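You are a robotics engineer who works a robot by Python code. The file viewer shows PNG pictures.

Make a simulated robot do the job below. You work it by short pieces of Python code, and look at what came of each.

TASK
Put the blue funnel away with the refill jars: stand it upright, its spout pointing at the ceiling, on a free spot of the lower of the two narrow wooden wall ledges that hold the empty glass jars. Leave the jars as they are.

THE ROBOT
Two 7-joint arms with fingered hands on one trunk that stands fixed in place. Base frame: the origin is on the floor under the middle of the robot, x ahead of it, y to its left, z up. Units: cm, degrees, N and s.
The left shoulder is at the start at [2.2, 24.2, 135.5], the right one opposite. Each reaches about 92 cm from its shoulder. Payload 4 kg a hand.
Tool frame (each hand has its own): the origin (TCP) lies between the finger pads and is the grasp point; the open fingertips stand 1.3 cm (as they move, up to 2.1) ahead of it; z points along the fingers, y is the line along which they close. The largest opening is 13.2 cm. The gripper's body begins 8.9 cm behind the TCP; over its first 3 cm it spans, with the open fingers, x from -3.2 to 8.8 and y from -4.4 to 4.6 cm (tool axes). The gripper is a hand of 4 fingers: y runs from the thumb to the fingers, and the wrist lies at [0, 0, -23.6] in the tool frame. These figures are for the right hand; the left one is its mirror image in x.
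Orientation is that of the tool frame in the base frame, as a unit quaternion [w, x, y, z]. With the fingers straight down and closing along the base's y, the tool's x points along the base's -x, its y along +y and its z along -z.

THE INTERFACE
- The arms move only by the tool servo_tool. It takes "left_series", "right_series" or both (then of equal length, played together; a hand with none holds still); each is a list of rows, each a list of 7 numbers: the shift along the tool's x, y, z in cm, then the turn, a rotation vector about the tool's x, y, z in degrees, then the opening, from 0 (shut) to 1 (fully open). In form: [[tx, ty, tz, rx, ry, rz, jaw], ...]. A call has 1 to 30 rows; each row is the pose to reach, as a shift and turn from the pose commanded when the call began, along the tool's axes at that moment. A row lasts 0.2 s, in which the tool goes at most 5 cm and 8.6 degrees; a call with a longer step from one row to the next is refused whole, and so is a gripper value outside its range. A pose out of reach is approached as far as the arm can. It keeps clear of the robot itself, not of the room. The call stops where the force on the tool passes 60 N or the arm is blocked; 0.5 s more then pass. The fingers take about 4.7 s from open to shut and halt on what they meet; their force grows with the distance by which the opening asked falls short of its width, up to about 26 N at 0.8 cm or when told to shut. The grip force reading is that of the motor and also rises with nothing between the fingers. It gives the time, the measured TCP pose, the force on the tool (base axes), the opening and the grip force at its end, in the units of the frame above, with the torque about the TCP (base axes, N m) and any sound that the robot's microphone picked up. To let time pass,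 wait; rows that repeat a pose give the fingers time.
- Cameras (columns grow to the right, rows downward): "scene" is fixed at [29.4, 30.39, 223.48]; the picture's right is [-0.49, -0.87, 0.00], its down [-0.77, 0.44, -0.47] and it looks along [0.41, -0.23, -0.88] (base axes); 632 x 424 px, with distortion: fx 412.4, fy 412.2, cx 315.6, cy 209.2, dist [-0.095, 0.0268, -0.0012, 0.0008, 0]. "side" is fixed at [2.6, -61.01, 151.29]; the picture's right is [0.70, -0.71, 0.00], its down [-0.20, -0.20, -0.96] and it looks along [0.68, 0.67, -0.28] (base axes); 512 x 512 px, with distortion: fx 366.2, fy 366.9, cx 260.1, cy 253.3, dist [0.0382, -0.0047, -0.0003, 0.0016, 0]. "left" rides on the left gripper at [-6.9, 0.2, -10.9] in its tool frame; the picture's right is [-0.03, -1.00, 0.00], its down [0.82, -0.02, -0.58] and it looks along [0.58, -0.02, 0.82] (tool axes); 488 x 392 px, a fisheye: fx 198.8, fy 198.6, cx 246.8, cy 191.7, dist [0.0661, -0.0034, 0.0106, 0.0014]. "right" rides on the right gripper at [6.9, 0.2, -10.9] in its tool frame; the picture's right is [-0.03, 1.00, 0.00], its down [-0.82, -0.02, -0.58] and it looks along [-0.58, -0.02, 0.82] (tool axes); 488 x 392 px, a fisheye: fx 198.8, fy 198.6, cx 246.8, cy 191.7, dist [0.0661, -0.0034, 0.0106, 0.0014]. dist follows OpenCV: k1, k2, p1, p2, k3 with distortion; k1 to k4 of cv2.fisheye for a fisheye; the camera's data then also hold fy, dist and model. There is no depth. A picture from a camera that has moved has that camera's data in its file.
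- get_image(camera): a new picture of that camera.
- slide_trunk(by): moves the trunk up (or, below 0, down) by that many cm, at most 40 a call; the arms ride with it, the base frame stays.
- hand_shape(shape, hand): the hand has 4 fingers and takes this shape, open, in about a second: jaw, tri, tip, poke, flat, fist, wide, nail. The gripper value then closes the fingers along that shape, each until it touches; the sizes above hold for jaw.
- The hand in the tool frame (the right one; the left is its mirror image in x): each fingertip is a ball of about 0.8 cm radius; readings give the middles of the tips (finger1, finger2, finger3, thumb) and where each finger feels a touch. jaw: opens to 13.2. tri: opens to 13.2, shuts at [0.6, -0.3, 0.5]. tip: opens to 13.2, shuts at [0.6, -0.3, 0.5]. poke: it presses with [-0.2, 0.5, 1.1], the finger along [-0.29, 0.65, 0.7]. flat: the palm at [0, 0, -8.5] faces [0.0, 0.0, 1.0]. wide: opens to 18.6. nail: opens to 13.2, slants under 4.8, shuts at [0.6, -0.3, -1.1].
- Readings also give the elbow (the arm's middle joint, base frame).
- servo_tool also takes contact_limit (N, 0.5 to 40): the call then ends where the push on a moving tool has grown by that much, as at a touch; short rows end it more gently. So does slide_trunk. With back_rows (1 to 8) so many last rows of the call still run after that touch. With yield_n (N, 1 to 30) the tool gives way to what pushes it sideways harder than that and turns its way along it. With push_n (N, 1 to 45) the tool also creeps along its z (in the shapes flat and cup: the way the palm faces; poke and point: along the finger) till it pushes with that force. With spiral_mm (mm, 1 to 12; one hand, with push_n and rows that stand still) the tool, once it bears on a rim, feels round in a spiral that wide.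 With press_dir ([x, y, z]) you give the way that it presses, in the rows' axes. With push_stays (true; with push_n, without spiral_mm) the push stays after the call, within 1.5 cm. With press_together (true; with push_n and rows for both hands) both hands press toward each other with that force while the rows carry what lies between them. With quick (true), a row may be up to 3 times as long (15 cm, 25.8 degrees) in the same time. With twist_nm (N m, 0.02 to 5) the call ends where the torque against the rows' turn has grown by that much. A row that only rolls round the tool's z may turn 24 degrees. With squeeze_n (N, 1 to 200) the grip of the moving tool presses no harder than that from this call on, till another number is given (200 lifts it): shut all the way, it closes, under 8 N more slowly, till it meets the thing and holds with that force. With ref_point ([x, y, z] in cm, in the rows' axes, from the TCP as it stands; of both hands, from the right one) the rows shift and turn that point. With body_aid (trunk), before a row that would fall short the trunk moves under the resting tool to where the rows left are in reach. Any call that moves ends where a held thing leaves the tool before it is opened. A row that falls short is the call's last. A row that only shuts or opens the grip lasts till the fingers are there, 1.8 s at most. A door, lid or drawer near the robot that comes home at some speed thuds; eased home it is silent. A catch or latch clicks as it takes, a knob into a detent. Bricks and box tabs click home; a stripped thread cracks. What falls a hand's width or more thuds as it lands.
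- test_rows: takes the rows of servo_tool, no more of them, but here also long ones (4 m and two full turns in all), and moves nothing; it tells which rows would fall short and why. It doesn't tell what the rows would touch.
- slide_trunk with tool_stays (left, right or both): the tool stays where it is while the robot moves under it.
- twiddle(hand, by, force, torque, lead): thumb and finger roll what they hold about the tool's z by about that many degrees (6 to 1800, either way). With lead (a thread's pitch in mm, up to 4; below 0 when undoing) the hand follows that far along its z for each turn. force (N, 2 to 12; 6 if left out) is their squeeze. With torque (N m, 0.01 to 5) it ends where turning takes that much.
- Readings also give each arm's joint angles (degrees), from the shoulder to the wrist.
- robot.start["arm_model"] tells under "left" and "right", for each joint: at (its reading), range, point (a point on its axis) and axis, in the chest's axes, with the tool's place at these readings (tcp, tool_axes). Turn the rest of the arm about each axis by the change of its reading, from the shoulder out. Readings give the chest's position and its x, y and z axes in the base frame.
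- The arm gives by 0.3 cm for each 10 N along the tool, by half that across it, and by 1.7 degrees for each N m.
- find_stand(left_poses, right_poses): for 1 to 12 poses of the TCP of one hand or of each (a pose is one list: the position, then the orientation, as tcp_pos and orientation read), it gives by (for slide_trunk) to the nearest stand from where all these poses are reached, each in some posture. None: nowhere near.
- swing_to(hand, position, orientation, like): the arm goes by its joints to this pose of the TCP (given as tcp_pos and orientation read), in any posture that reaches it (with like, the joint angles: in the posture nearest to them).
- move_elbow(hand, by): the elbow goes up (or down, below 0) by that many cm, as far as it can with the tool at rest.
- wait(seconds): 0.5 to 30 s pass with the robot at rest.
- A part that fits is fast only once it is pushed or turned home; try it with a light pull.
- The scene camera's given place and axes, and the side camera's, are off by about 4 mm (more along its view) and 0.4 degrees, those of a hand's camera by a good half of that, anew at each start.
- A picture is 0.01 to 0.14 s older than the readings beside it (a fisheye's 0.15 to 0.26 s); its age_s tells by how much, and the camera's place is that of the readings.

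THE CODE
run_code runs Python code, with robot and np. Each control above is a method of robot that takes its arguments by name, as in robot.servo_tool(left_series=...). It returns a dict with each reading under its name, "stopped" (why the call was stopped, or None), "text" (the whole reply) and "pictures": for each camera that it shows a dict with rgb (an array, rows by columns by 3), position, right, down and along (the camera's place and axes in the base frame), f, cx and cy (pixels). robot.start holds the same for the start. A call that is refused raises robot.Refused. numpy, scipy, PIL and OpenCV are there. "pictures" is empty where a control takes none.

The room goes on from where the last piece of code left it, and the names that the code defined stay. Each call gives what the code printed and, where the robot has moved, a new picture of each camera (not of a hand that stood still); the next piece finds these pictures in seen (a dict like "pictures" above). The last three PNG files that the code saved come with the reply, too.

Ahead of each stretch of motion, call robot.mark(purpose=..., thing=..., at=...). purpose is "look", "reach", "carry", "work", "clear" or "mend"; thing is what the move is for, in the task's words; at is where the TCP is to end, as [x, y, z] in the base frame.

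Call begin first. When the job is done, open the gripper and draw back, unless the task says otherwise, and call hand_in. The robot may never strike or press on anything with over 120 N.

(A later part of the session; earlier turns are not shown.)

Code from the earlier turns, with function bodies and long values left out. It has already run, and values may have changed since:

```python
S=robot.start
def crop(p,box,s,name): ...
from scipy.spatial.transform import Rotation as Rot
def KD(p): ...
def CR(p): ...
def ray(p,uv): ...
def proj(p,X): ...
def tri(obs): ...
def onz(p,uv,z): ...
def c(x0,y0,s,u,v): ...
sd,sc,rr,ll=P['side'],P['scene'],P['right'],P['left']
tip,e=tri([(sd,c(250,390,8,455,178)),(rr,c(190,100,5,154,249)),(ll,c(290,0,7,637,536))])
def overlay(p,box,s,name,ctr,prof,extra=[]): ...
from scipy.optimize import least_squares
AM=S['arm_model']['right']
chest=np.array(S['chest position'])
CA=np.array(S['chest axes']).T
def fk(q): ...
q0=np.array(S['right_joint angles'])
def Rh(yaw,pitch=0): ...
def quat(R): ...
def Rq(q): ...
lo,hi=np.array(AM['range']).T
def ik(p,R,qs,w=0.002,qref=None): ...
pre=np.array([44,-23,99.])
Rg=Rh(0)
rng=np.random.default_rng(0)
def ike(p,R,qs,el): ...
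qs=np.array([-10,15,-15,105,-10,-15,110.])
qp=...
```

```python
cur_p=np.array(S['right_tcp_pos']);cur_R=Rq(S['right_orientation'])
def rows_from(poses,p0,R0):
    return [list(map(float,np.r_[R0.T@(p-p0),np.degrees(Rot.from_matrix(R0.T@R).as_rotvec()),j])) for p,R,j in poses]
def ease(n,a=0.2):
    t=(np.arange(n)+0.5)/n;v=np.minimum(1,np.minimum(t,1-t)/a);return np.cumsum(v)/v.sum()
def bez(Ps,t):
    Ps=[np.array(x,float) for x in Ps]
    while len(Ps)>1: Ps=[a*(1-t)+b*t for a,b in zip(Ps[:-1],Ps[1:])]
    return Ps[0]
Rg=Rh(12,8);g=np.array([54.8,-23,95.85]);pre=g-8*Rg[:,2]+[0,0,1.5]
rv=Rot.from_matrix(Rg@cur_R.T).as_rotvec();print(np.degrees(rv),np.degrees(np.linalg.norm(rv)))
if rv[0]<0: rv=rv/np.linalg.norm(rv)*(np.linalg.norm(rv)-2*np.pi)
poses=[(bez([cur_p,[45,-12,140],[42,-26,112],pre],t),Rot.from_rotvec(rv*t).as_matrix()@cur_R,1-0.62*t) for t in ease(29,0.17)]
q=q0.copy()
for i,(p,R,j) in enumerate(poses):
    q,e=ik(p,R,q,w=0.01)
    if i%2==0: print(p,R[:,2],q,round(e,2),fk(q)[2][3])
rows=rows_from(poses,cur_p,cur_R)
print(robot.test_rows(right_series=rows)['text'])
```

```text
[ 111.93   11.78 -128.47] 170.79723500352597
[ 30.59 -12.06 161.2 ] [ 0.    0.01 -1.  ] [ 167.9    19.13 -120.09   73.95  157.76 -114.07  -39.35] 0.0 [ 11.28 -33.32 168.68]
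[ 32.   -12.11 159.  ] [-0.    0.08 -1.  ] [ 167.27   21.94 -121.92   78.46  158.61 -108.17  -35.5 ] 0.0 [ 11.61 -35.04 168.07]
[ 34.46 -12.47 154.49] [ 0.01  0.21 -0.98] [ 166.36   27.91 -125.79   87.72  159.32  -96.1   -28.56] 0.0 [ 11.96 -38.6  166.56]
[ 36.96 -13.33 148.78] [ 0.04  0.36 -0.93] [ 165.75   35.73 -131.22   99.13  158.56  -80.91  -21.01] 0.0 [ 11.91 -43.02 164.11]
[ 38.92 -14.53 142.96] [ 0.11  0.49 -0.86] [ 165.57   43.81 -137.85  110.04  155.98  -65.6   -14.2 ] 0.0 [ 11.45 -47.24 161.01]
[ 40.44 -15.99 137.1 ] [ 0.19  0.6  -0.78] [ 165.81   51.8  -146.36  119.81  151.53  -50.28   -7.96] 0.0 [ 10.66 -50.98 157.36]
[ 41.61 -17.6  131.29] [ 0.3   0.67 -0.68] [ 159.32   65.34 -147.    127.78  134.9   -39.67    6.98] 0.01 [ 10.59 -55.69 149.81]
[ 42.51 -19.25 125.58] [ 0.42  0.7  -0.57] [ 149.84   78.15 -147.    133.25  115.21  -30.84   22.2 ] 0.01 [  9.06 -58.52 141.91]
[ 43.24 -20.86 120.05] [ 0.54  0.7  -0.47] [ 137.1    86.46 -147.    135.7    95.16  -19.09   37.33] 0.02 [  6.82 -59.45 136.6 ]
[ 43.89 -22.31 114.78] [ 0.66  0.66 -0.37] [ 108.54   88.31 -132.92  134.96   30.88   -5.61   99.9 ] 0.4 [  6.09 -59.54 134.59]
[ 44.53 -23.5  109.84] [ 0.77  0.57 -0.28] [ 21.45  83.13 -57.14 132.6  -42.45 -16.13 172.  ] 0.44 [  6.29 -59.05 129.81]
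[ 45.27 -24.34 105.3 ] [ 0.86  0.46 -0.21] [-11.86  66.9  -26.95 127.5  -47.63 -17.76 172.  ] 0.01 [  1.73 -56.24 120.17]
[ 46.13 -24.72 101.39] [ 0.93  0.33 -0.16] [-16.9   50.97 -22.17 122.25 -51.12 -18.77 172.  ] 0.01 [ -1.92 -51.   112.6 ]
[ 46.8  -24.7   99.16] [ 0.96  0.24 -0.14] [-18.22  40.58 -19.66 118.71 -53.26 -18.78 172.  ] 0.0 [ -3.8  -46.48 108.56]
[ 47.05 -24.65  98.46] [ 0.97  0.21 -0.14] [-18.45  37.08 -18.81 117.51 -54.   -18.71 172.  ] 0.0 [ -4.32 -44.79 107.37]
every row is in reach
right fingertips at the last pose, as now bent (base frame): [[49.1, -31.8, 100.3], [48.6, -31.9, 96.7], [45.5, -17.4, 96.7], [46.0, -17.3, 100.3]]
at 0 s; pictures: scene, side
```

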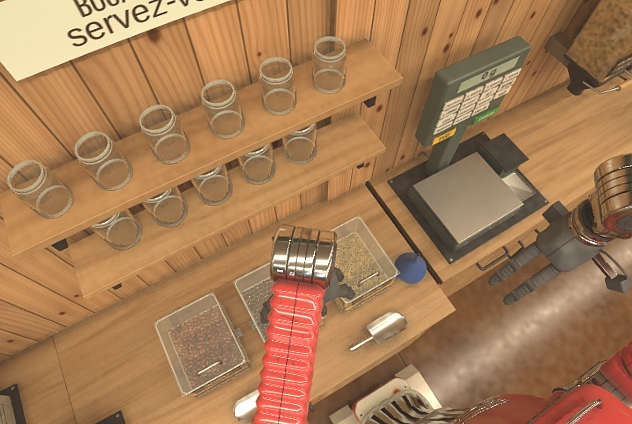

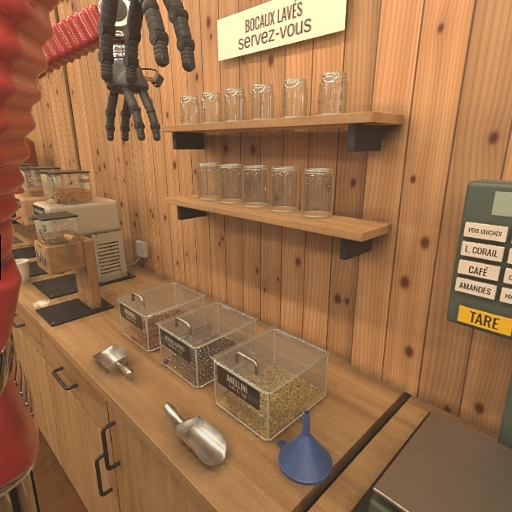

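```python
def sm(t): t=np.clip(t,0,1);return t*t*(3-2*t)
def path1(n=30):
    out=[]
    for t in ease(n,0.12):
        yaw=180-168*t; pit=90-82*(0.75*t+0.25*t*t)
        out.append((bez([cur_p,[58,-8,146],[52,-22,116],pre],t),Rh(yaw,pit),1-0.62*t))
    return out
poses=path1()
for bias in (0,0.08):
    q=q0.copy();print('bias',bias)
    for i,(p,R,j) in enumerate(poses):
        qr=q+bias*(np.r_[q[0],20,-10,q[3:]]-q)
        q,e=ik(p,R,q,w=0.01,qref=qr)
        if i%2==1: print(p,R[:,2],q,round(e,2),fk(q)[2][3])
print(max(np.degrees(Rot.from_matrix(a[1].T@b[1]).magnitude()) for a,b in zip(poses,poses[1:])),max(np.linalg.norm(a[0]-b[0]) for a,b in zip(poses,poses[1:])))
rows=rows_from(poses,cur_p,cur_R)
print(robot.test_rows(right_series=rows)['text'])
```

```text
bias 0
[ 32.1  -11.83 160.48] [-0.02  0.   -1.  ] [ 166.13   17.64 -121.47   72.25  157.67 -114.16  -38.05] 0.0 [ 12.41 -32.46 168.58]
[ 36.67 -11.4  157.28] [-0.09  0.02 -1.  ] [ 160.83   15.26 -126.02   69.39  158.54 -111.65  -31.87] 0.0 [ 15.7  -31.15 167.69]
[ 41.2  -11.38 153.06] [-0.16  0.08 -0.98] [ 154.97   14.25 -130.89   67.32  160.72 -107.8   -23.86] 0.0 [ 19.13 -30.7  166.13]
[ 44.76 -11.81 148.49] [-0.21  0.17 -0.96] [ 150.11   15.41 -135.22   67.75  163.56 -102.15  -15.66] 0.0 [ 21.71 -31.55 164.36]
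[ 47.44 -12.63 143.64] [-0.22  0.28 -0.93] [ 145.26   19.95 -136.03   71.2   164.    -94.58   -5.96] 0.0 [ 23.71 -34.3  162.02]
[ 49.35 -13.75 138.58] [-0.19  0.41 -0.89] [ 141.73   26.22 -137.11   77.41  164.    -84.33    2.73] 0.0 [ 24.5  -37.99 159.6 ]
[ 50.56 -15.1  133.37] [-0.12  0.53 -0.84] [ 139.6    33.39 -139.63   85.64  164.    -71.5     9.59] 0.0 [ 24.12 -42.04 157.17]
[ 51.17 -16.61 128.1 ] [ 0.    0.63 -0.78] [ 138.45   40.9  -143.71   95.02  164.    -56.41   14.31] 0.0 [ 22.84 -46.02 154.63]
[ 51.26 -18.19 122.83] [ 0.16  0.69 -0.7 ] [ 136.37   49.51 -147.    104.62  161.71  -39.78   18.41] 0.01 [ 21.03 -50.05 151.16]
[ 50.93 -19.77 117.62] [ 0.34  0.71 -0.61] [ 130.61   59.7  -147.    113.48  153.23  -22.43   25.06] 0.01 [ 18.71 -53.93 146.01]
[ 50.27 -21.28 112.56] [ 0.53  0.67 -0.51] [ 121.22   67.45 -146.61  120.49  147.91   -2.98   26.32] 0.0 [ 16.61 -56.26 141.08]
[ 49.36 -22.63 107.71] [ 0.71  0.57 -0.4 ] [ 100.83   72.08 -137.41  124.33  136.17   18.04   31.79] 0.02 [ 15.36 -57.25 135.64]
[ 48.3  -23.76 103.13] [ 0.86  0.42 -0.28] [  83.97   67.2  -135.13  123.8   126.59   44.86   38.5 ] 0.01 [ 17.65 -56.01 131.6 ]
[ 47.36 -24.47  99.58] [ 0.95  0.26 -0.18] [  70.72   59.39 -132.45  119.65  124.47   66.89   40.19] 0.0 [ 20.37 -53.53 126.85]
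[ 47.05 -24.65  98.46] [ 0.97  0.21 -0.14] [  66.59   56.46 -131.2   117.53  124.36   73.56   40.47] 0.0 [ 21.1  -52.44 125.  ]
bias 0.08
[ 32.1  -11.83 160.48] [-0.02  0.   -1.  ] [ 164.3    18.64 -117.99   72.26  155.78 -115.    -35.87] 0.0 [ 13.27 -32.98 168.17]
[ 36.67 -11.4  157.28] [-0.09  0.02 -1.  ] [ 155.05   18.49 -114.53   69.39  151.76 -114.55  -25.06] 0.0 [ 18.24 -32.81 166.09]
[ 41.2  -11.38 153.06] [-0.16  0.08 -0.98] [ 145.47   19.73 -111.16   67.32  148.16 -112.75  -12.86] 0.0 [ 22.87 -33.48 162.97]
[ 44.76 -11.81 148.49] [-0.21  0.17 -0.96] [ 136.67   23.12 -107.09   67.76  144.73 -109.17   -0.7 ] 0.0 [ 26.27 -35.42 159.22]
[ 47.44 -12.63 143.64] [-0.22  0.28 -0.93] [ 128.37   28.64 -102.47   71.2   141.12 -103.41   11.13] 0.0 [ 28.34 -38.55 154.97]
[ 49.35 -13.75 138.58] [-0.19  0.41 -0.89] [120.07  35.93 -97.5   77.41 136.95 -95.53  22.28] 0.0 [ 28.95 -42.52 150.22]
[ 50.56 -15.1  133.37] [-0.12  0.53 -0.84] [111.18  44.42 -92.36  85.64 131.99 -85.71  32.42] 0.0 [ 27.98 -46.8  145.12]
[ 51.17 -16.61 128.1 ] [ 0.    0.63 -0.78] [101.2   53.46 -87.32  95.02 126.16 -73.93  41.34] 0.0 [ 25.39 -50.82 140.07]
[ 51.26 -18.19 122.83] [ 0.16  0.69 -0.7 ] [ 89.84  62.37 -82.89 104.63 119.3  -59.68  49.15] 0.01 [ 21.4  -54.16 135.72]
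[ 50.93 -19.77 117.62] [ 0.34  0.71 -0.61] [ 77.26  70.3  -79.97 113.49 110.3  -42.26  57.14] 0.01 [ 16.8  -56.52 132.7 ]
[ 50.27 -21.28 112.56] [ 0.53  0.67 -0.51] [ 63.8   75.79 -79.05 120.44  91.41 -22.2   73.09] 0.02 [ 12.93 -57.79 130.87]
[ 49.36 -22.63 107.71] [ 0.71  0.57 -0.4 ] [ 18.24  72.16 -42.97 124.2   38.27 -15.95 115.74] 0.06 [  8.35 -57.27 124.03]
[ 48.3  -23.76 103.13] [ 0.86  0.42 -0.28] [-12.28  49.79 -15.79 123.77  14.29 -18.78 117.97] 0.01 [ -0.01 -50.72 112.02]
[ 47.36 -24.47  99.58] [ 0.95  0.26 -0.18] [-20.69  29.05  -8.34 119.63   1.05 -13.13 112.61] 0.0 [ -6.13 -41.04 105.44]
[ 47.05 -24.65  98.46] [ 0.97  0.21 -0.14] [-22.26  22.17  -6.34 117.51  -2.73  -9.69 110.57] 0.0 [ -7.62 -37.29 104.06]
7.3591912087306595 3.2072254715102524
every row is in reach
right fingertips at the last pose, as now bent (base frame): [[49.1, -31.8, 100.3], [48.6, -31.9, 96.7], [45.5, -17.4, 96.7], [46.0, -17.3, 100.3]]
at 0 s; pictures: scene, side
```

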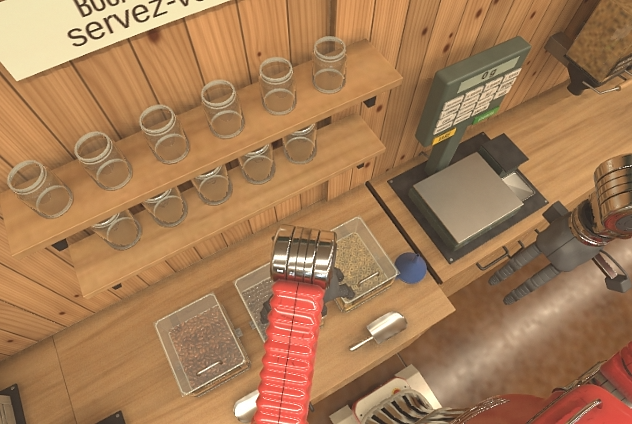

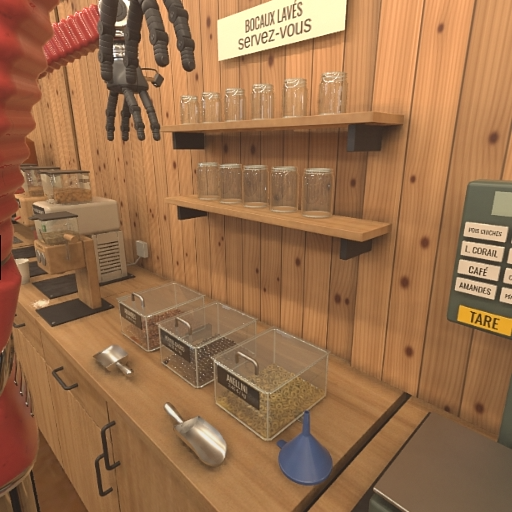

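```python
Rp=Rh(15,8)
chain=poses[1::2]+[(g,Rg,0.4),(g+[0,0,8],Rg,0),(np.array([58,-21,120.]),Rg,0),(np.array([66,-17,141.]),Rp,0),(np.array([72,-16,144.]),Rp,0),(np.array([86,-12,144.]),Rp,0),(np.array([86,-12,141.5]),Rp,0),(np.array([70,-16,143]),Rp,0.4)]
r=robot.test_rows(right_series=rows_from(chain,cur_p,cur_R));print(r)
```

```text
{'stopped': None, 'text': 'every row is in reach\nright fingertips at the last pose, as now bent (base frame): [[72.5, -22.9, 144.8], [72.0, -23.1, 141.2], [68.1, -8.8, 141.2], [68.6, -8.7, 144.8]]', 'every row is in reach': '', 'right fingertips at the last pose, as now bent (base frame)': [[72.5, -22.9, 144.8], [72.0, -23.1, 141.2], [68.1, -8.8, 141.2], [68.6, -8.7, 144.8]], 'pictures': {}}
at 0 s; pictures: scene, side
```

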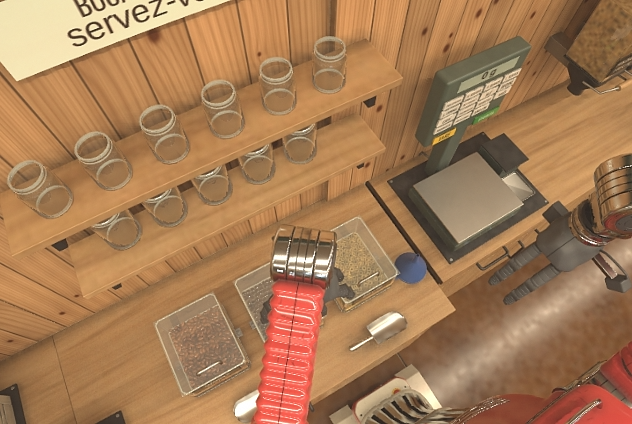

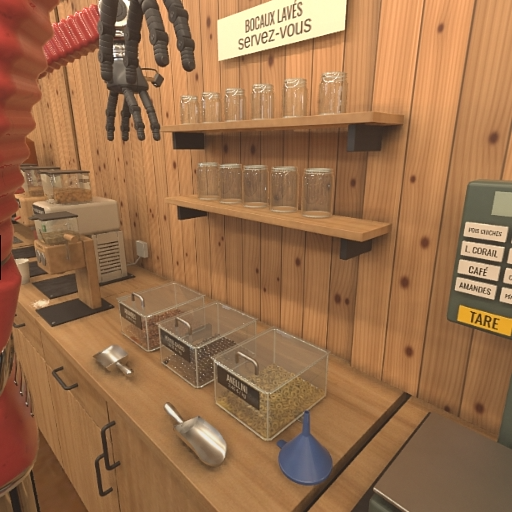

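```python
robot.mark(purpose="reach",thing="blue funnel",at=list(map(float,g)))
r=robot.servo_tool(right_series=rows)
print(r['text'])
cur_p,cur_R=poses[-1][0].copy(),poses[-1][1].copy();print(cur_p,quat(cur_R))
```

```text
time: 8.3
left_tcp_pos: [45.25, 22.32, 153.54]
left_orientation: [0.001, -0.002, 1.0, 0.0]
left_force: [0.2, 0.3, -0.4]
left_wrist_torque: [0.01, -0.02, -0.01]
left_opening: 13.19
left_gripper_force: 0.2
left_shape: jaw
left_fingertips: [[-1.8, 7.42, 0.54], [1.86, 7.44, 0.45], [1.74, -7.38, 0.51], [-1.79, -7.43, 0.48]]
left_joint angles: [146.0, 28.5, -111.4, 67.2, 132.1, -115.2, 129.1]
left_elbow: [21.63, 38.8, 161.54]
right_tcp_pos: [46.71, -24.67, 98.58]
right_orientation: [-0.07, 0.751, 0.081, 0.651]
right_force: [0.9, 0.7, -0.3]
right_wrist_torque: [0.0, -0.02, 0.01]
right_opening: 5.02
right_gripper_force: 0.0
right_shape: jaw
right_fingertips: [[1.8, 3.29, 0.5], [-1.79, 3.29, 0.45], [-1.81, -3.38, 0.54], [1.87, -3.32, 0.6]]
right_joint angles: [-19.7, 36.1, -16.9, 118.3, -50.5, -17.3, 167.8]
right_elbow: [-4.94, -44.09, 107.23]
right joints allow a turn about the tool's z of: [140.0, -360.0]
trunk travel left (down, up): [-58.1, 17.4]
chest position: [0.34, -0.02, 135.45]
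chest axes: [[1.0, 0.0003, -0.0097], [-0.0003, 1.0, 0.0], [0.0097, 0.0, 1.0]]
[ 47.05 -24.65  98.46] [-0.06857684211324665, 0.7505752021757452, 0.0788886326340622, 0.6524650689851083]
at 8 s; pictures: scene, right, side
```

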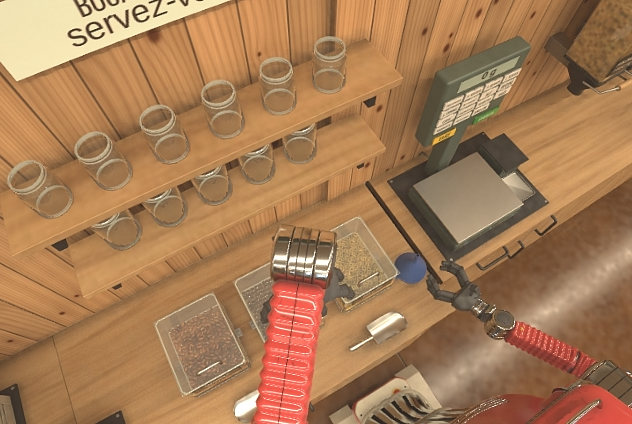

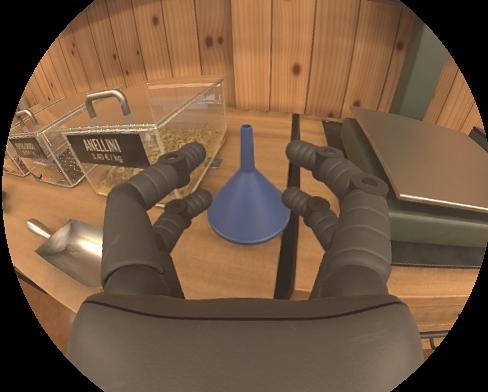

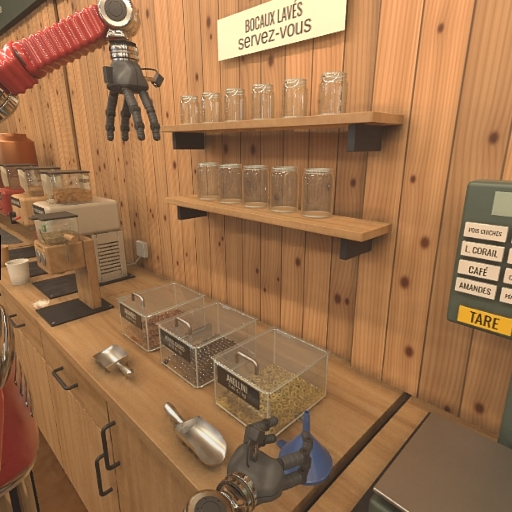

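```python
a=robot.get_image(camera='right');r1=a['pictures']['right'];print(a['text'])
s1=robot.get_image(camera='side')['pictures']['side']
def tips(r):
    return np.array(r['right_tcp_pos'])+np.array(r['right_fingertips'])@Rq(r['right_orientation']).T
print(tips(r),r1['position'])
overlay(r1,(170,105,330,255),6,'a.png',tip,[(0.55,98.3),(0.8,93.3),(5.7,86.6),(5.7,86.0)],extra=list(tips(r)))
overlay(s1,(210,390,340,510),8,'b.png',tip,[(0.55,98.3)],extra=list(tips(r)))
overlay(seen['scene'],(385,235,505,335),8,'c.png',tip,[(0.55,98.3)],extra=list(tips(r)))
```

```text
taken
[[ 48.14 -27.72 100.29]
 [ 47.6  -27.84  96.75]
 [ 46.26 -21.31  96.71]
 [ 46.84 -21.24 100.34]] [ 37.15 -27.03 106.86]
at 8 s; pictures: a.png, b.png, c.png
```

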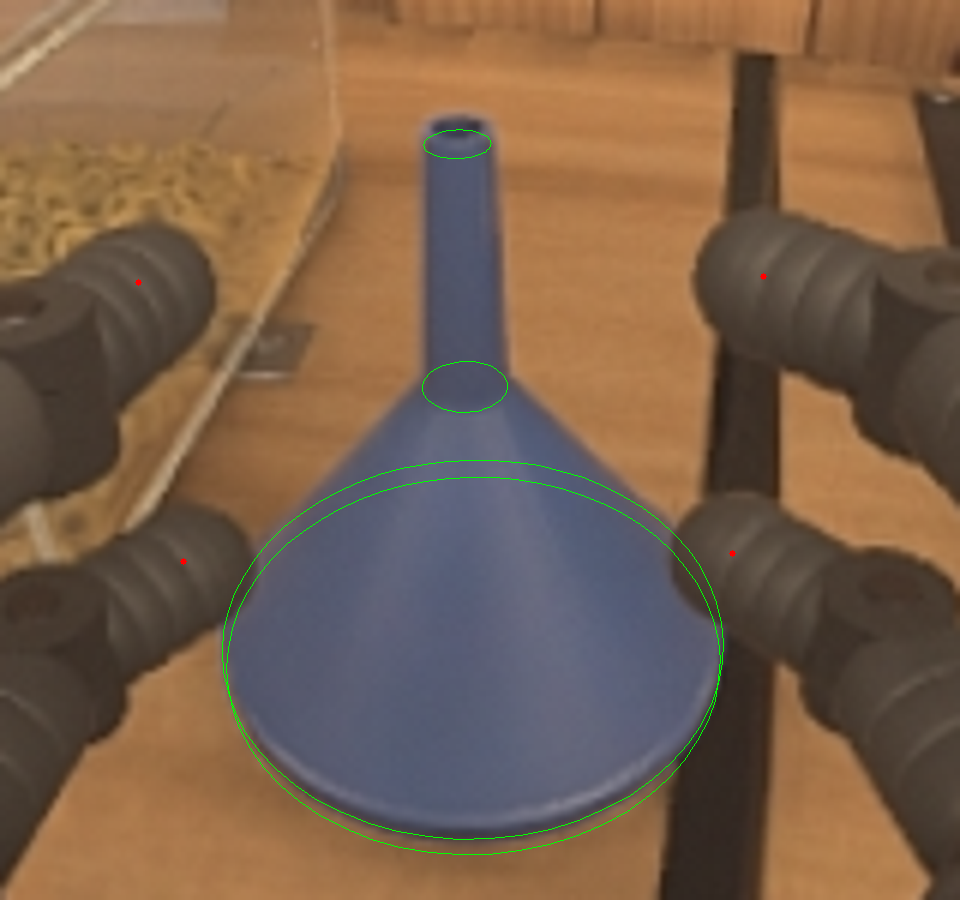

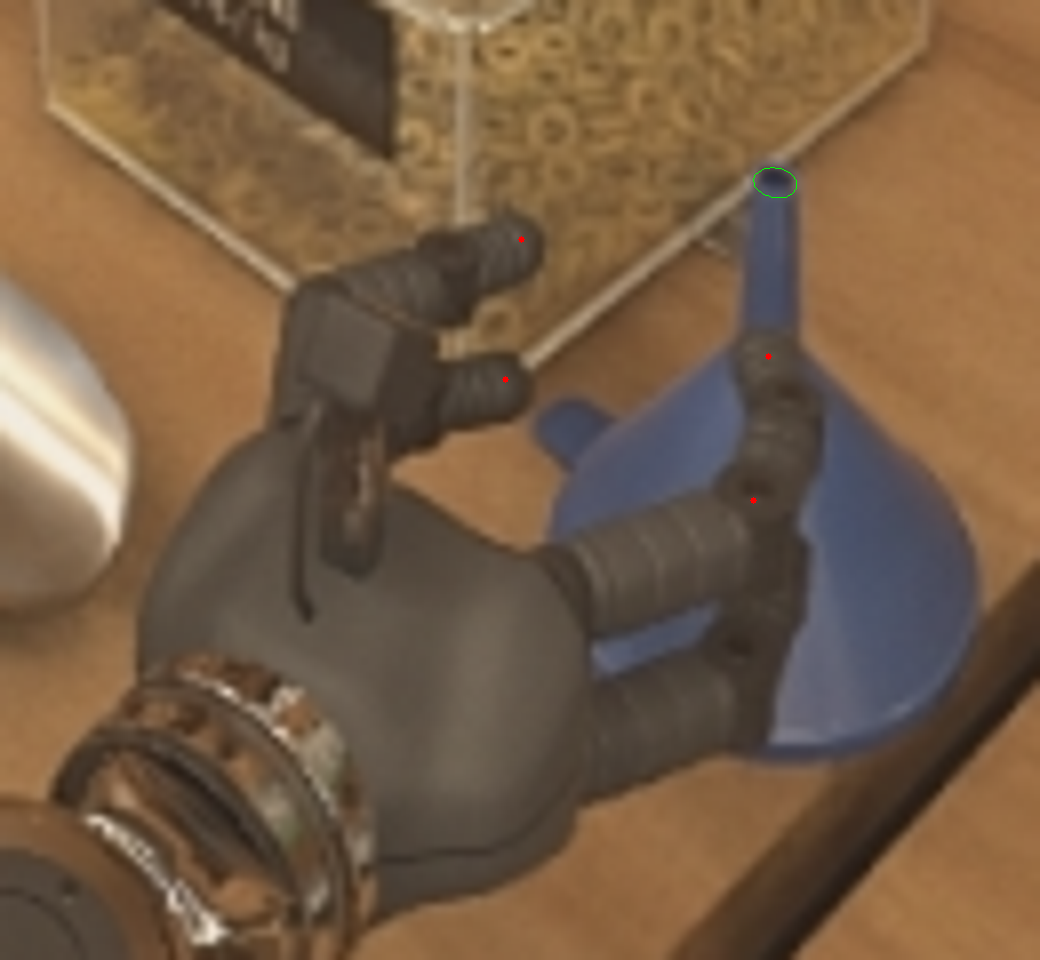

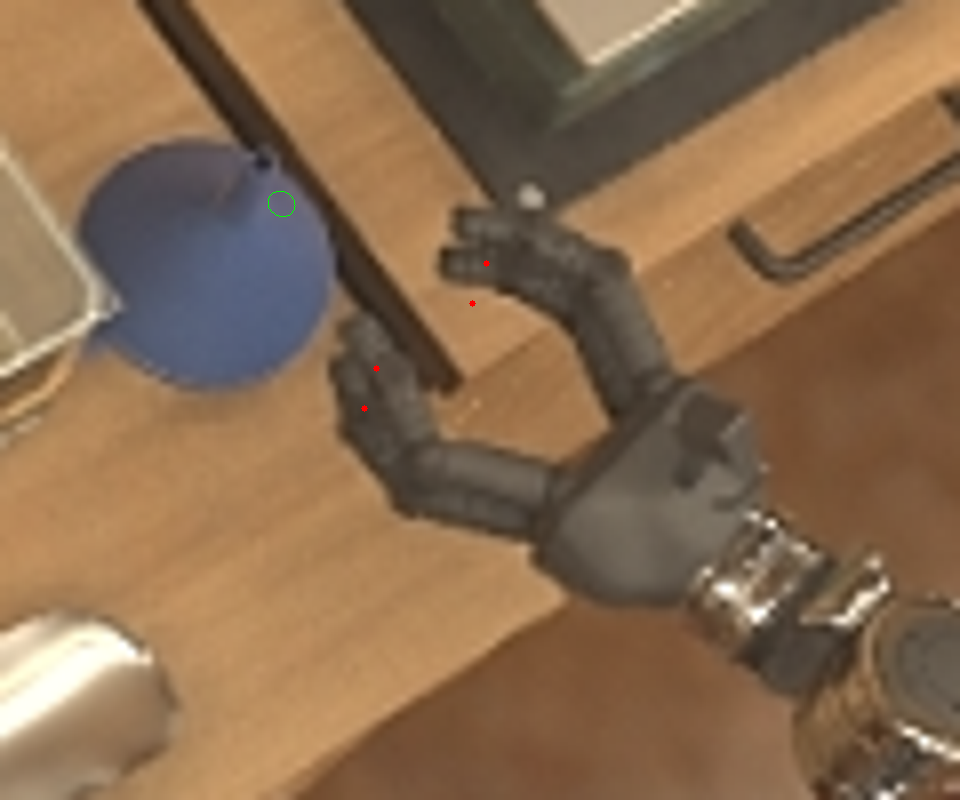

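```python
sc1=seen['scene']
obs=[(r1,c(170,105,6,458-3,128)),(s1,c(210,390,8,775+3,178-1)),(sc1,c(385,235,8,262+17.5,162+41))]
print(tri(obs)); print(tri(obs+[(rr,c(190,100,5,154,249)),(ll,c(290,0,7,637,536))]))
tip=tri(obs+[(rr,c(190,100,5,154,249))])[0];print(tip)
overlay(r1,(170,105,330,255),6,'a.png',tip,[(0.57,98.5),(0.82,93.4),(5.7,86.85),(5.7,86.3)],extra=list(tips(r)))
mp=np.array(r['right_tcp_pos']);mR=Rq(r['right_orientation'])
for yaw,pit in [(15,0),(15,3),(12,8)]:
    R=Rh(yaw,pit)
    ch=[(g,R,0.4),(g+[0,0,8],R,0),(np.array([58,-21,120.]),R,0),(np.array([66,-17,141.]),R,0),(np.array([72,-16,144.]),R,0),(np.array([86,-12,144.]),R,0),(np.array([86,-12,141.5]),R,0),(np.array([70,-16,143]),R,0.4)]
    print(yaw,pit,robot.test_rows(right_series=rows_from(ch,mp,mR))['text'])
```

```text
(array([ 54.81, -22.89,  98.46]), array([0.08, 0.08, 0.08]))
(array([ 54.76, -22.91,  98.41]), array([0.14, 0.08, 0.07, 0.24, 0.12]))
[ 54.69 -22.93  98.49]
15 0 every row is in reach
right fingertips at the last pose, as now bent (base frame): [[71.4, -19.2, 144.8], [71.4, -19.2, 141.2], [69.7, -12.8, 141.2], [69.8, -12.8, 144.8]]
15 3 every row is in reach
right fingertips at the last pose, as now bent (base frame): [[71.5, -19.2, 144.8], [71.3, -19.2, 141.2], [69.7, -12.8, 141.2], [69.9, -12.8, 144.8]]
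12 8 every row is in reach
right fingertips at the last pose, as now bent (base frame): [[71.5, -19.2, 144.7], [71.0, -19.3, 141.2], [69.7, -12.8, 141.2], [70.3, -12.7, 144.7]]
at 8 s; pictures: scene, side, a.png
```

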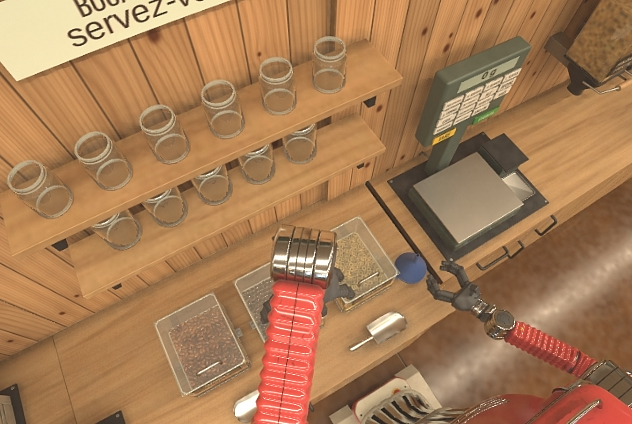

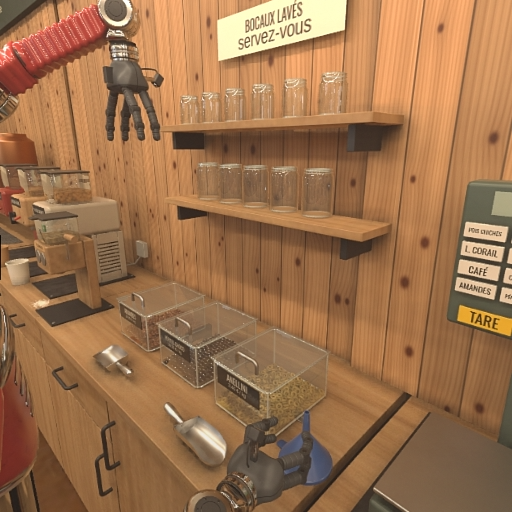

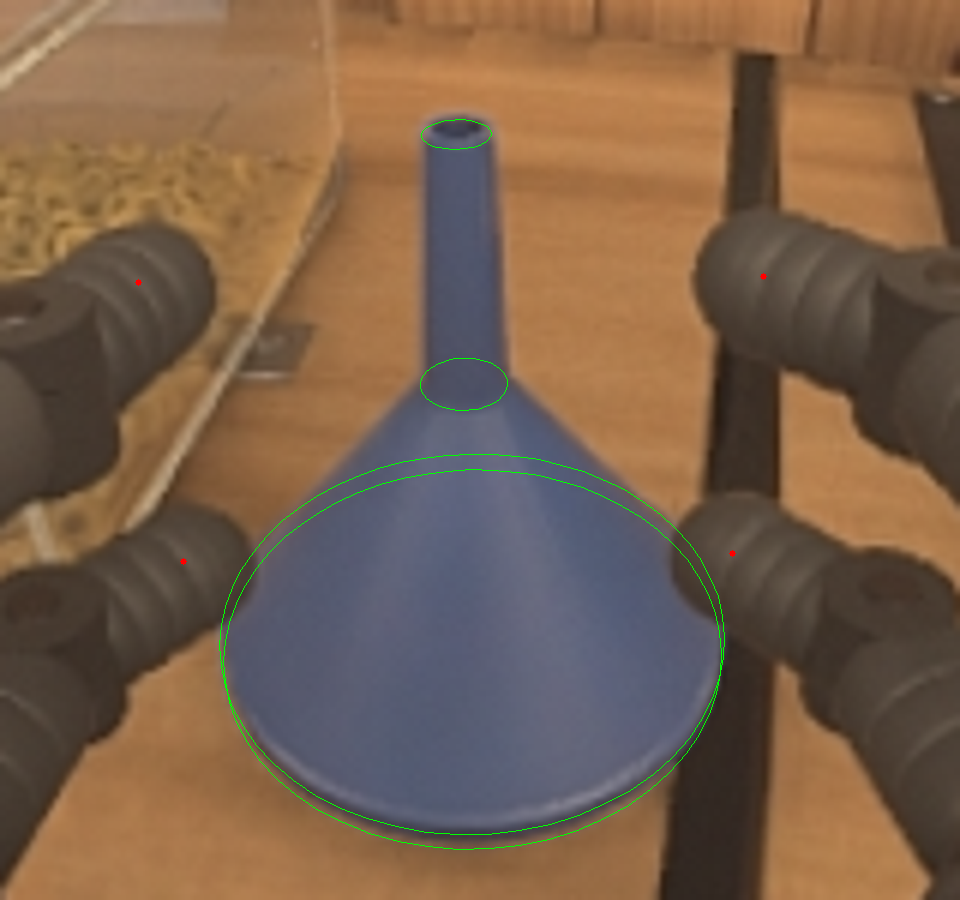

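```python
def state(r): return np.array(r['right_tcp_pos']),Rq(r['right_orientation'])
def show(r):
    print('\n'.join(l for l in r['text'].split('\n') if not l.startswith(('left','chest','trunk'))), '\nstopped:',r['stopped'])
def curve(r,ctrl,R1,j0,j1,n,a=0.3):
    p0,R0=state(r);rv=Rot.from_matrix(R1@R0.T).as_rotvec()
    return rows_from([(bez([p0]+list(ctrl),t),Rot.from_rotvec(rv*t).as_matrix()@R0,j0+(j1-j0)*t) for t in ease(n,a)],p0,R0)
Rg=Rh(15,2);ax=np.array([54.8,-22.9,96.05]);g=ax-0.4*Rg[:,2]
robot.mark(purpose="reach",thing="blue funnel",at=list(map(float,g)))
r=robot.servo_tool(right_series=curve(r,[g-3*Rg[:,2]+[0,0,0.3],g],Rg,0.38,0.23,9));show(r);print(g)
r2=robot.get_image(camera='right')['pictures']['right'];s2=robot.get_image(camera='side')['pictures']['side'];sc2=robot.get_image(camera='scene')['pictures']['scene']
T=tips(r);print(T)
overlay(r2,(180,110,320,300),5,'a.png',ax,[(0.57,98.5),(0.82,93.45),(5.7,86.85)],extra=list(T))
overlay(s2,(240,370,360,490),8,'b.png',ax,[(0.55,98.5)],extra=list(T))
crop(sc2,(385,235,465,305),10,'c.png')
```

```text
time: 10.5
right_tcp_pos: [54.63, -23.18, 96.13]
right_orientation: [-0.088, 0.714, 0.091, 0.689]
right_force: [-0.6, -0.1, -0.6]
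right_wrist_torque: [0.0, 0.0, -0.02]
right_opening: 3.18
right_gripper_force: 0.1
right_shape: jaw
right_fingertips: [[1.77, 2.35, 0.54], [-1.81, 2.29, 0.51], [-1.85, -2.27, 0.48], [1.87, -2.3, 0.48]]
right_joint angles: [-8.7, 18.9, -9.8, 99.4, -45.3, 2.7, 151.9]
right_elbow: [-0.02, -35.36, 102.07]
right joints allow a turn about the tool's z of: [220.0, -350.0] 
stopped: None
[ 54.41 -23.    96.06]
[[ 55.8  -25.3   97.88]
 [ 55.64 -25.28  94.3 ]
 [ 54.46 -20.88  94.26]
 [ 54.58 -20.82  97.98]]
at 10 s; pictures: scene, right, side, a.png, b.png, c.png
```

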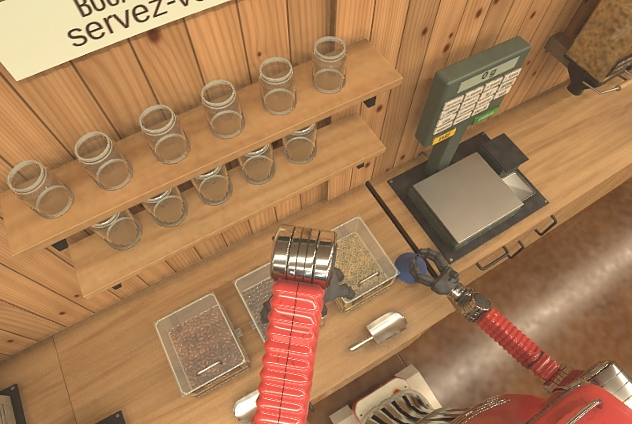

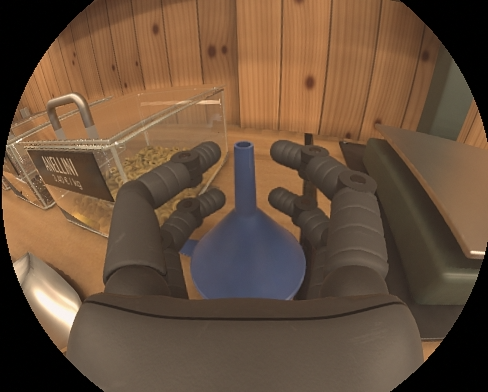

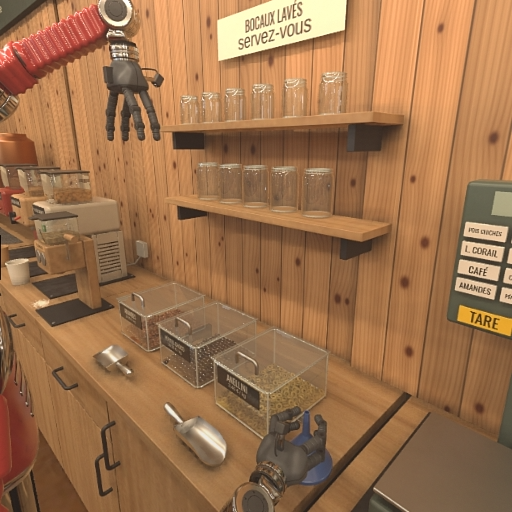

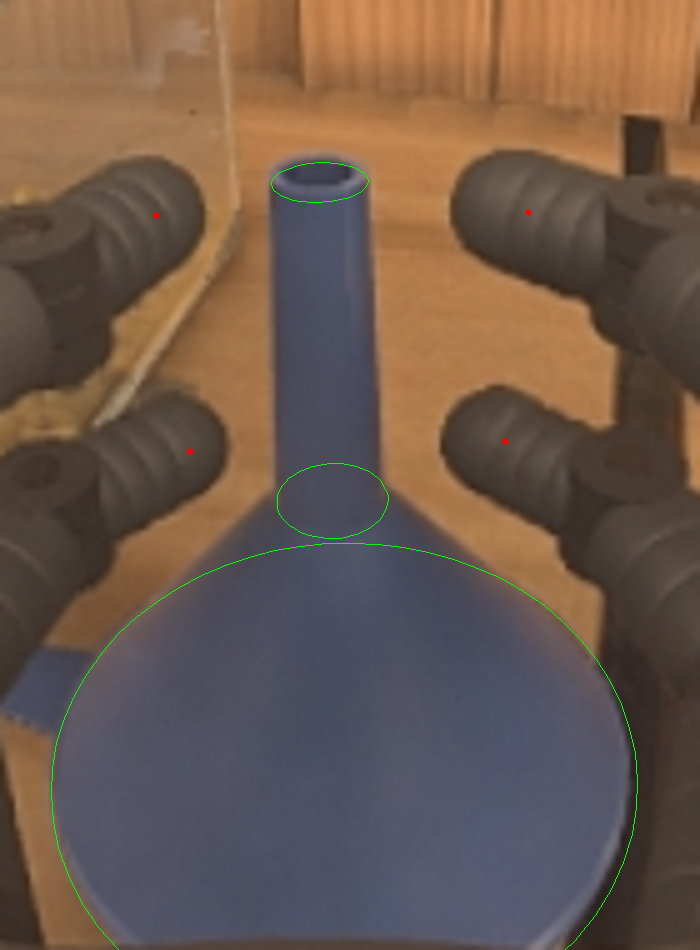

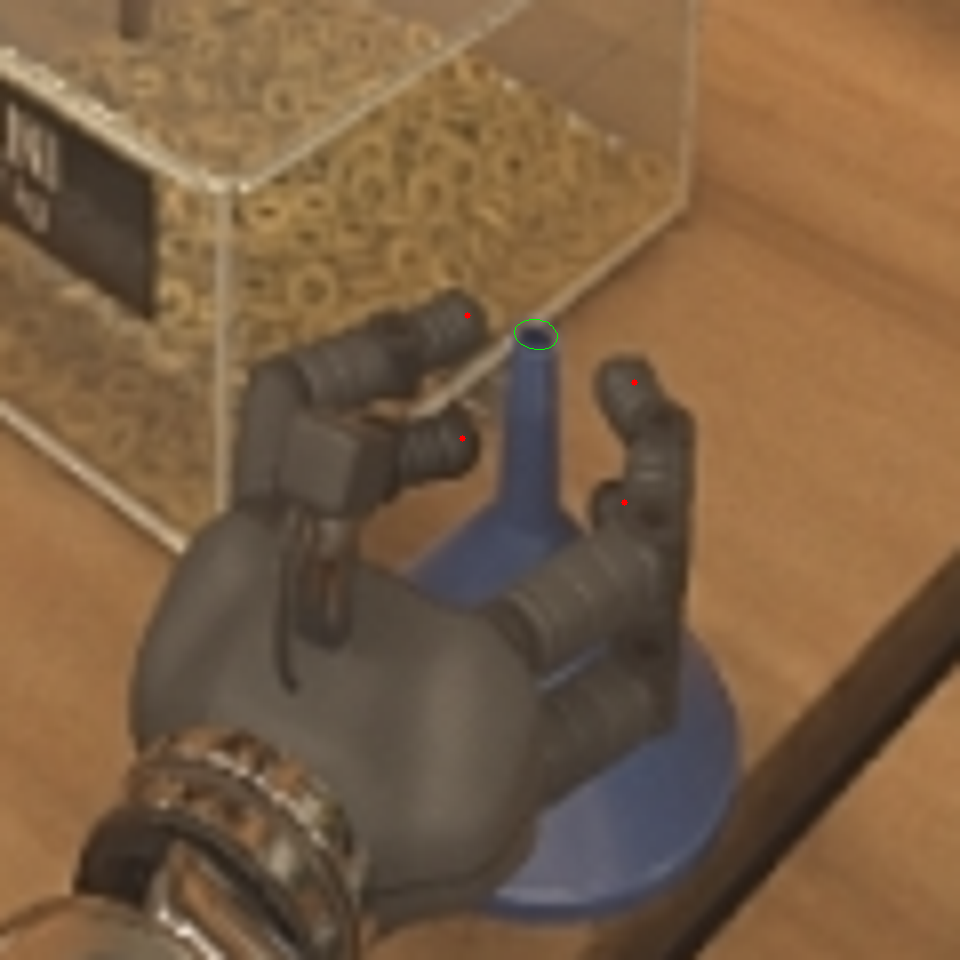

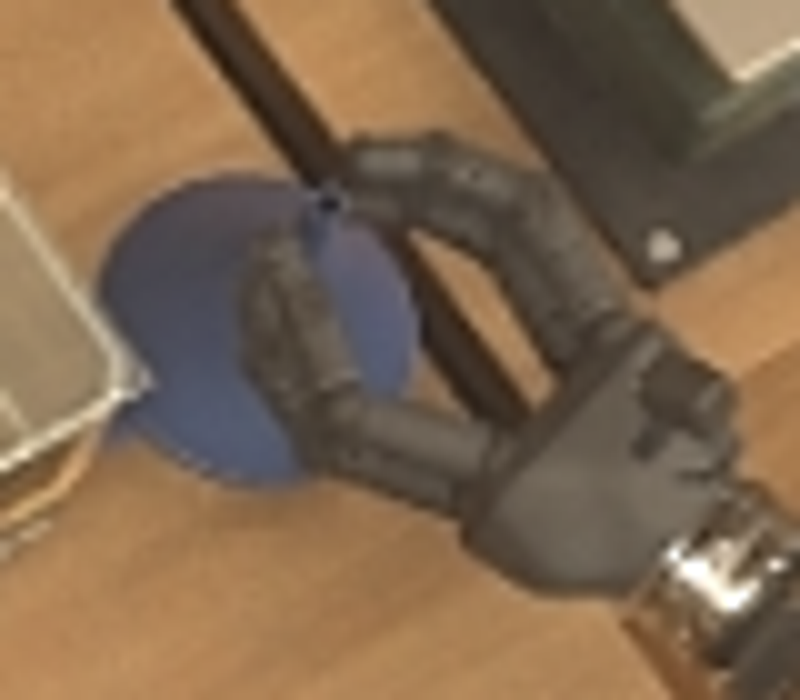

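```python
r=robot.servo_tool(right_series=[[0,-0.1,-0.15,0,0,0,0.19],[0,-0.1,-0.15,0,0,0,0.0]],squeeze_n=10);show(r)
r3=robot.get_image(camera='right')['pictures']['right'];s3=robot.get_image(camera='side')['pictures']['side']
T=tips(r);print(T)
overlay(r3,(180,110,320,310),5,'a.png',ax,[(0.57,98.5),(0.82,93.45),(5.7,86.85)],extra=list(T))
overlay(s3,(240,370,360,490),8,'b.png',ax,[(0.55,98.5)],extra=list(T))
```

```text
time: 12.2
right_tcp_pos: [54.35, -23.13, 96.13]
right_orientation: [-0.088, 0.713, 0.092, 0.689]
right_force: [-0.3, -0.5, 0.0]
right_wrist_torque: [-0.03, 0.0, -0.03]
right_opening: 1.01
right_gripper_force: 10.4
right_shape: jaw
right_fingertips: [[1.8, 1.27, 0.52], [-1.81, 1.45, 0.53], [-1.87, -1.4, 0.43], [1.75, -1.15, 0.45]]
right_touch: [[1.81, 0.77, 0.46], [-1.87, 0.96, 0.54], [-1.95, -0.79, 0.49], [1.81, -0.68, 0.48]]
right_joint angles: [-9.2, 18.8, -9.7, 99.9, -45.3, 2.6, 151.7]
right_elbow: [-0.29, -35.27, 101.64]
right joints allow a turn about the tool's z of: [140.0, -350.0] 
stopped: None
[[ 55.23 -24.21  97.91]
 [ 55.17 -24.42  94.3 ]
 [ 54.35 -21.69  94.24]
 [ 54.55 -21.89  97.86]]
at 12 s; pictures: scene, right, side, a.png, b.png
```

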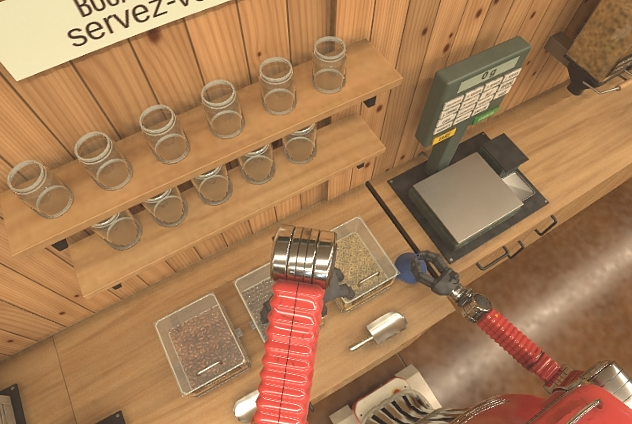

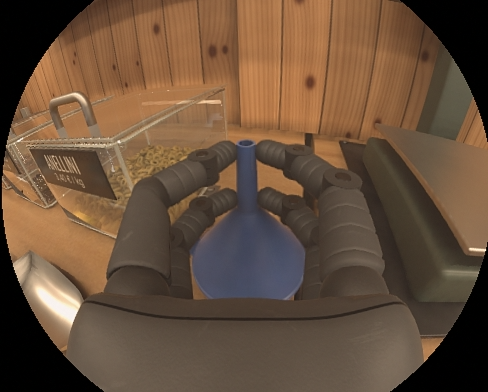

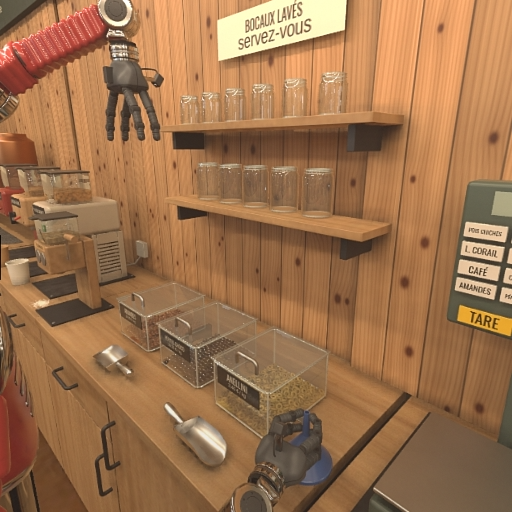

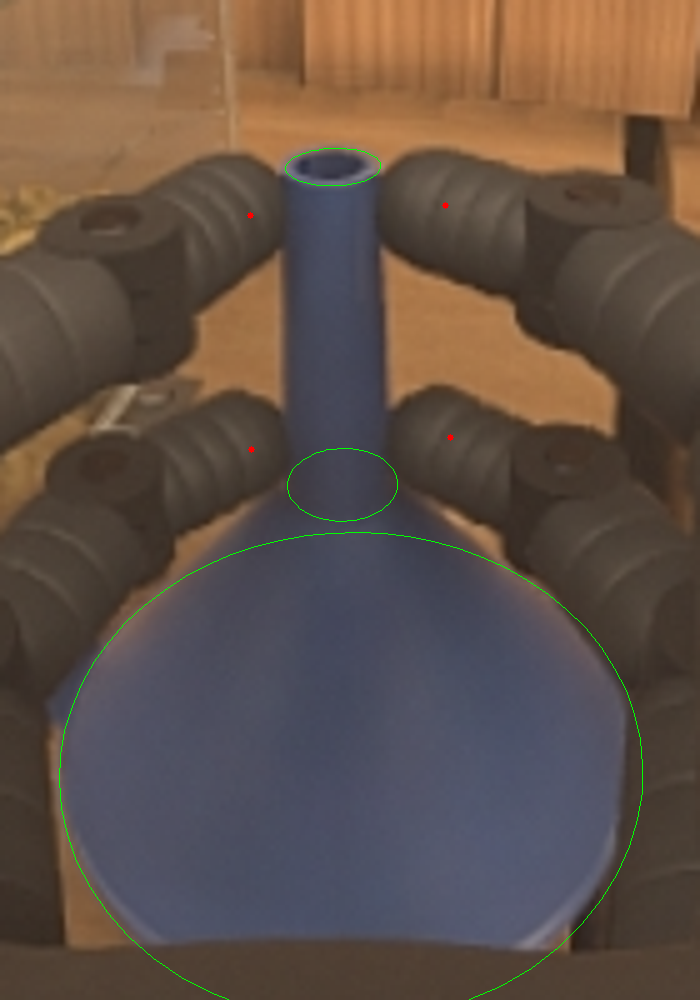

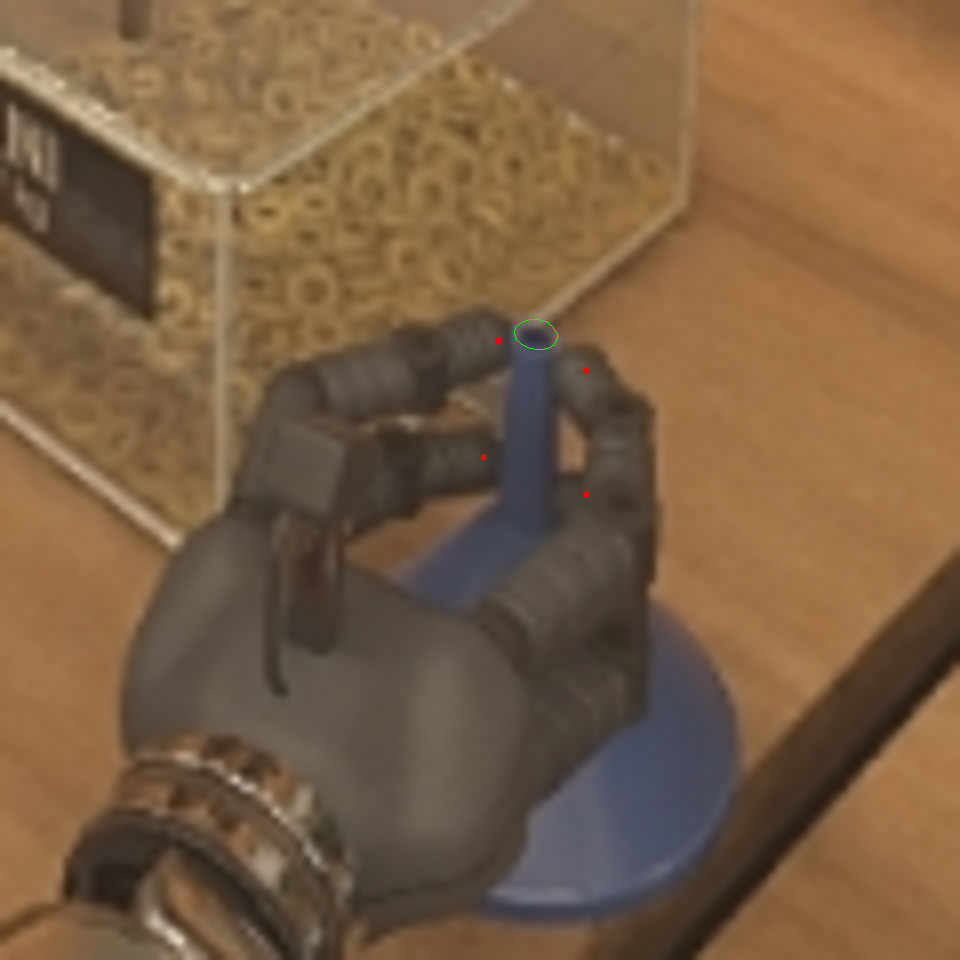

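```python
gp,gR=state(r)
front=np.array([70,-16.0,144.5])
rows=curve(r,[gp+[0,-2,20],[54,-21,143],front],Rg,0,0,26,0.3)
t=robot.test_rows(right_series=rows+rows_from([(np.array([85.3,-12,144]),Rg,0),(np.array([85.3,-12,141.3]),Rg,0)],gp,gR));print(t['text'])
if 'every row is in reach' in t['text']:
    robot.mark(purpose="carry",thing="blue funnel",at=[85.3,-12.0,141.8])
    r=robot.servo_tool(right_series=rows);show(r)
    r4=robot.get_image(camera='right')['pictures']['right'];s4=robot.get_image(camera='side')['pictures']['side'];sc4=robot.get_image(camera='scene')['pictures']['scene']
    ledge=[np.linspace([78.9,20,131.9],[78.9,-19.6,131.9],30),np.linspace([78.9,-19.6,131.9],[92.9,-19.6,131.9],10),np.linspace([92.9,-19.6,131.9],[92.9,20,131.9],30)]
    p,R=state(r);cc=p+0.48*R[:,2];dz=p[2]-gp[2]
    overlay(r4,(80,60,400,320),4,'a.png',cc,[(0.57,98.5+dz),(0.82,93.45+dz),(5.7,86.85+dz)],extra=ledge)
    overlay(s4,(250,110,410,270),6,'b.png',cc,[(0.57,98.5+dz),(5.7,86.3+dz)],extra=ledge+list(tips(r)))
    overlay(sc4,(270,80,450,230),6,'c.png',cc,[(0.57,98.5+dz),(5.7,86.85+dz)],extra=ledge+list(tips(r)))
```

```text
every row is in reach
right fingertips at the last pose, as now bent (base frame): [[86.2, -13.0, 143.0], [86.1, -13.2, 139.4], [85.3, -10.4, 139.5], [85.5, -10.5, 143.0]]
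time: 18.6
right_tcp_pos: [69.89, -15.92, 144.69]
right_orientation: [-0.092, 0.714, 0.095, 0.688]
right_force: [1.1, -0.2, -0.9]
right_wrist_torque: [-0.01, -0.02, 0.01]
right_opening: 1.01
right_gripper_force: 10.4
right_shape: jaw
right_fingertips: [[1.8, 1.27, 0.52], [-1.81, 1.45, 0.53], [-1.87, -1.4, 0.43], [1.75, -1.15, 0.45]]
right_touch: [[1.85, 0.81, 0.48], [-1.93, 0.93, 0.44], [-1.89, -0.79, 0.49], [1.75, -0.65, 0.53]]
right_joint angles: [65.8, 33.0, -37.7, 106.0, 22.9, -58.1, 127.6]
right_elbow: [31.17, -41.92, 125.02]
right joints allow a turn about the tool's z of: [100.0, -360.0] 
stopped: None
at 19 s; pictures: scene, right, side, a.png, b.png, c.png
```

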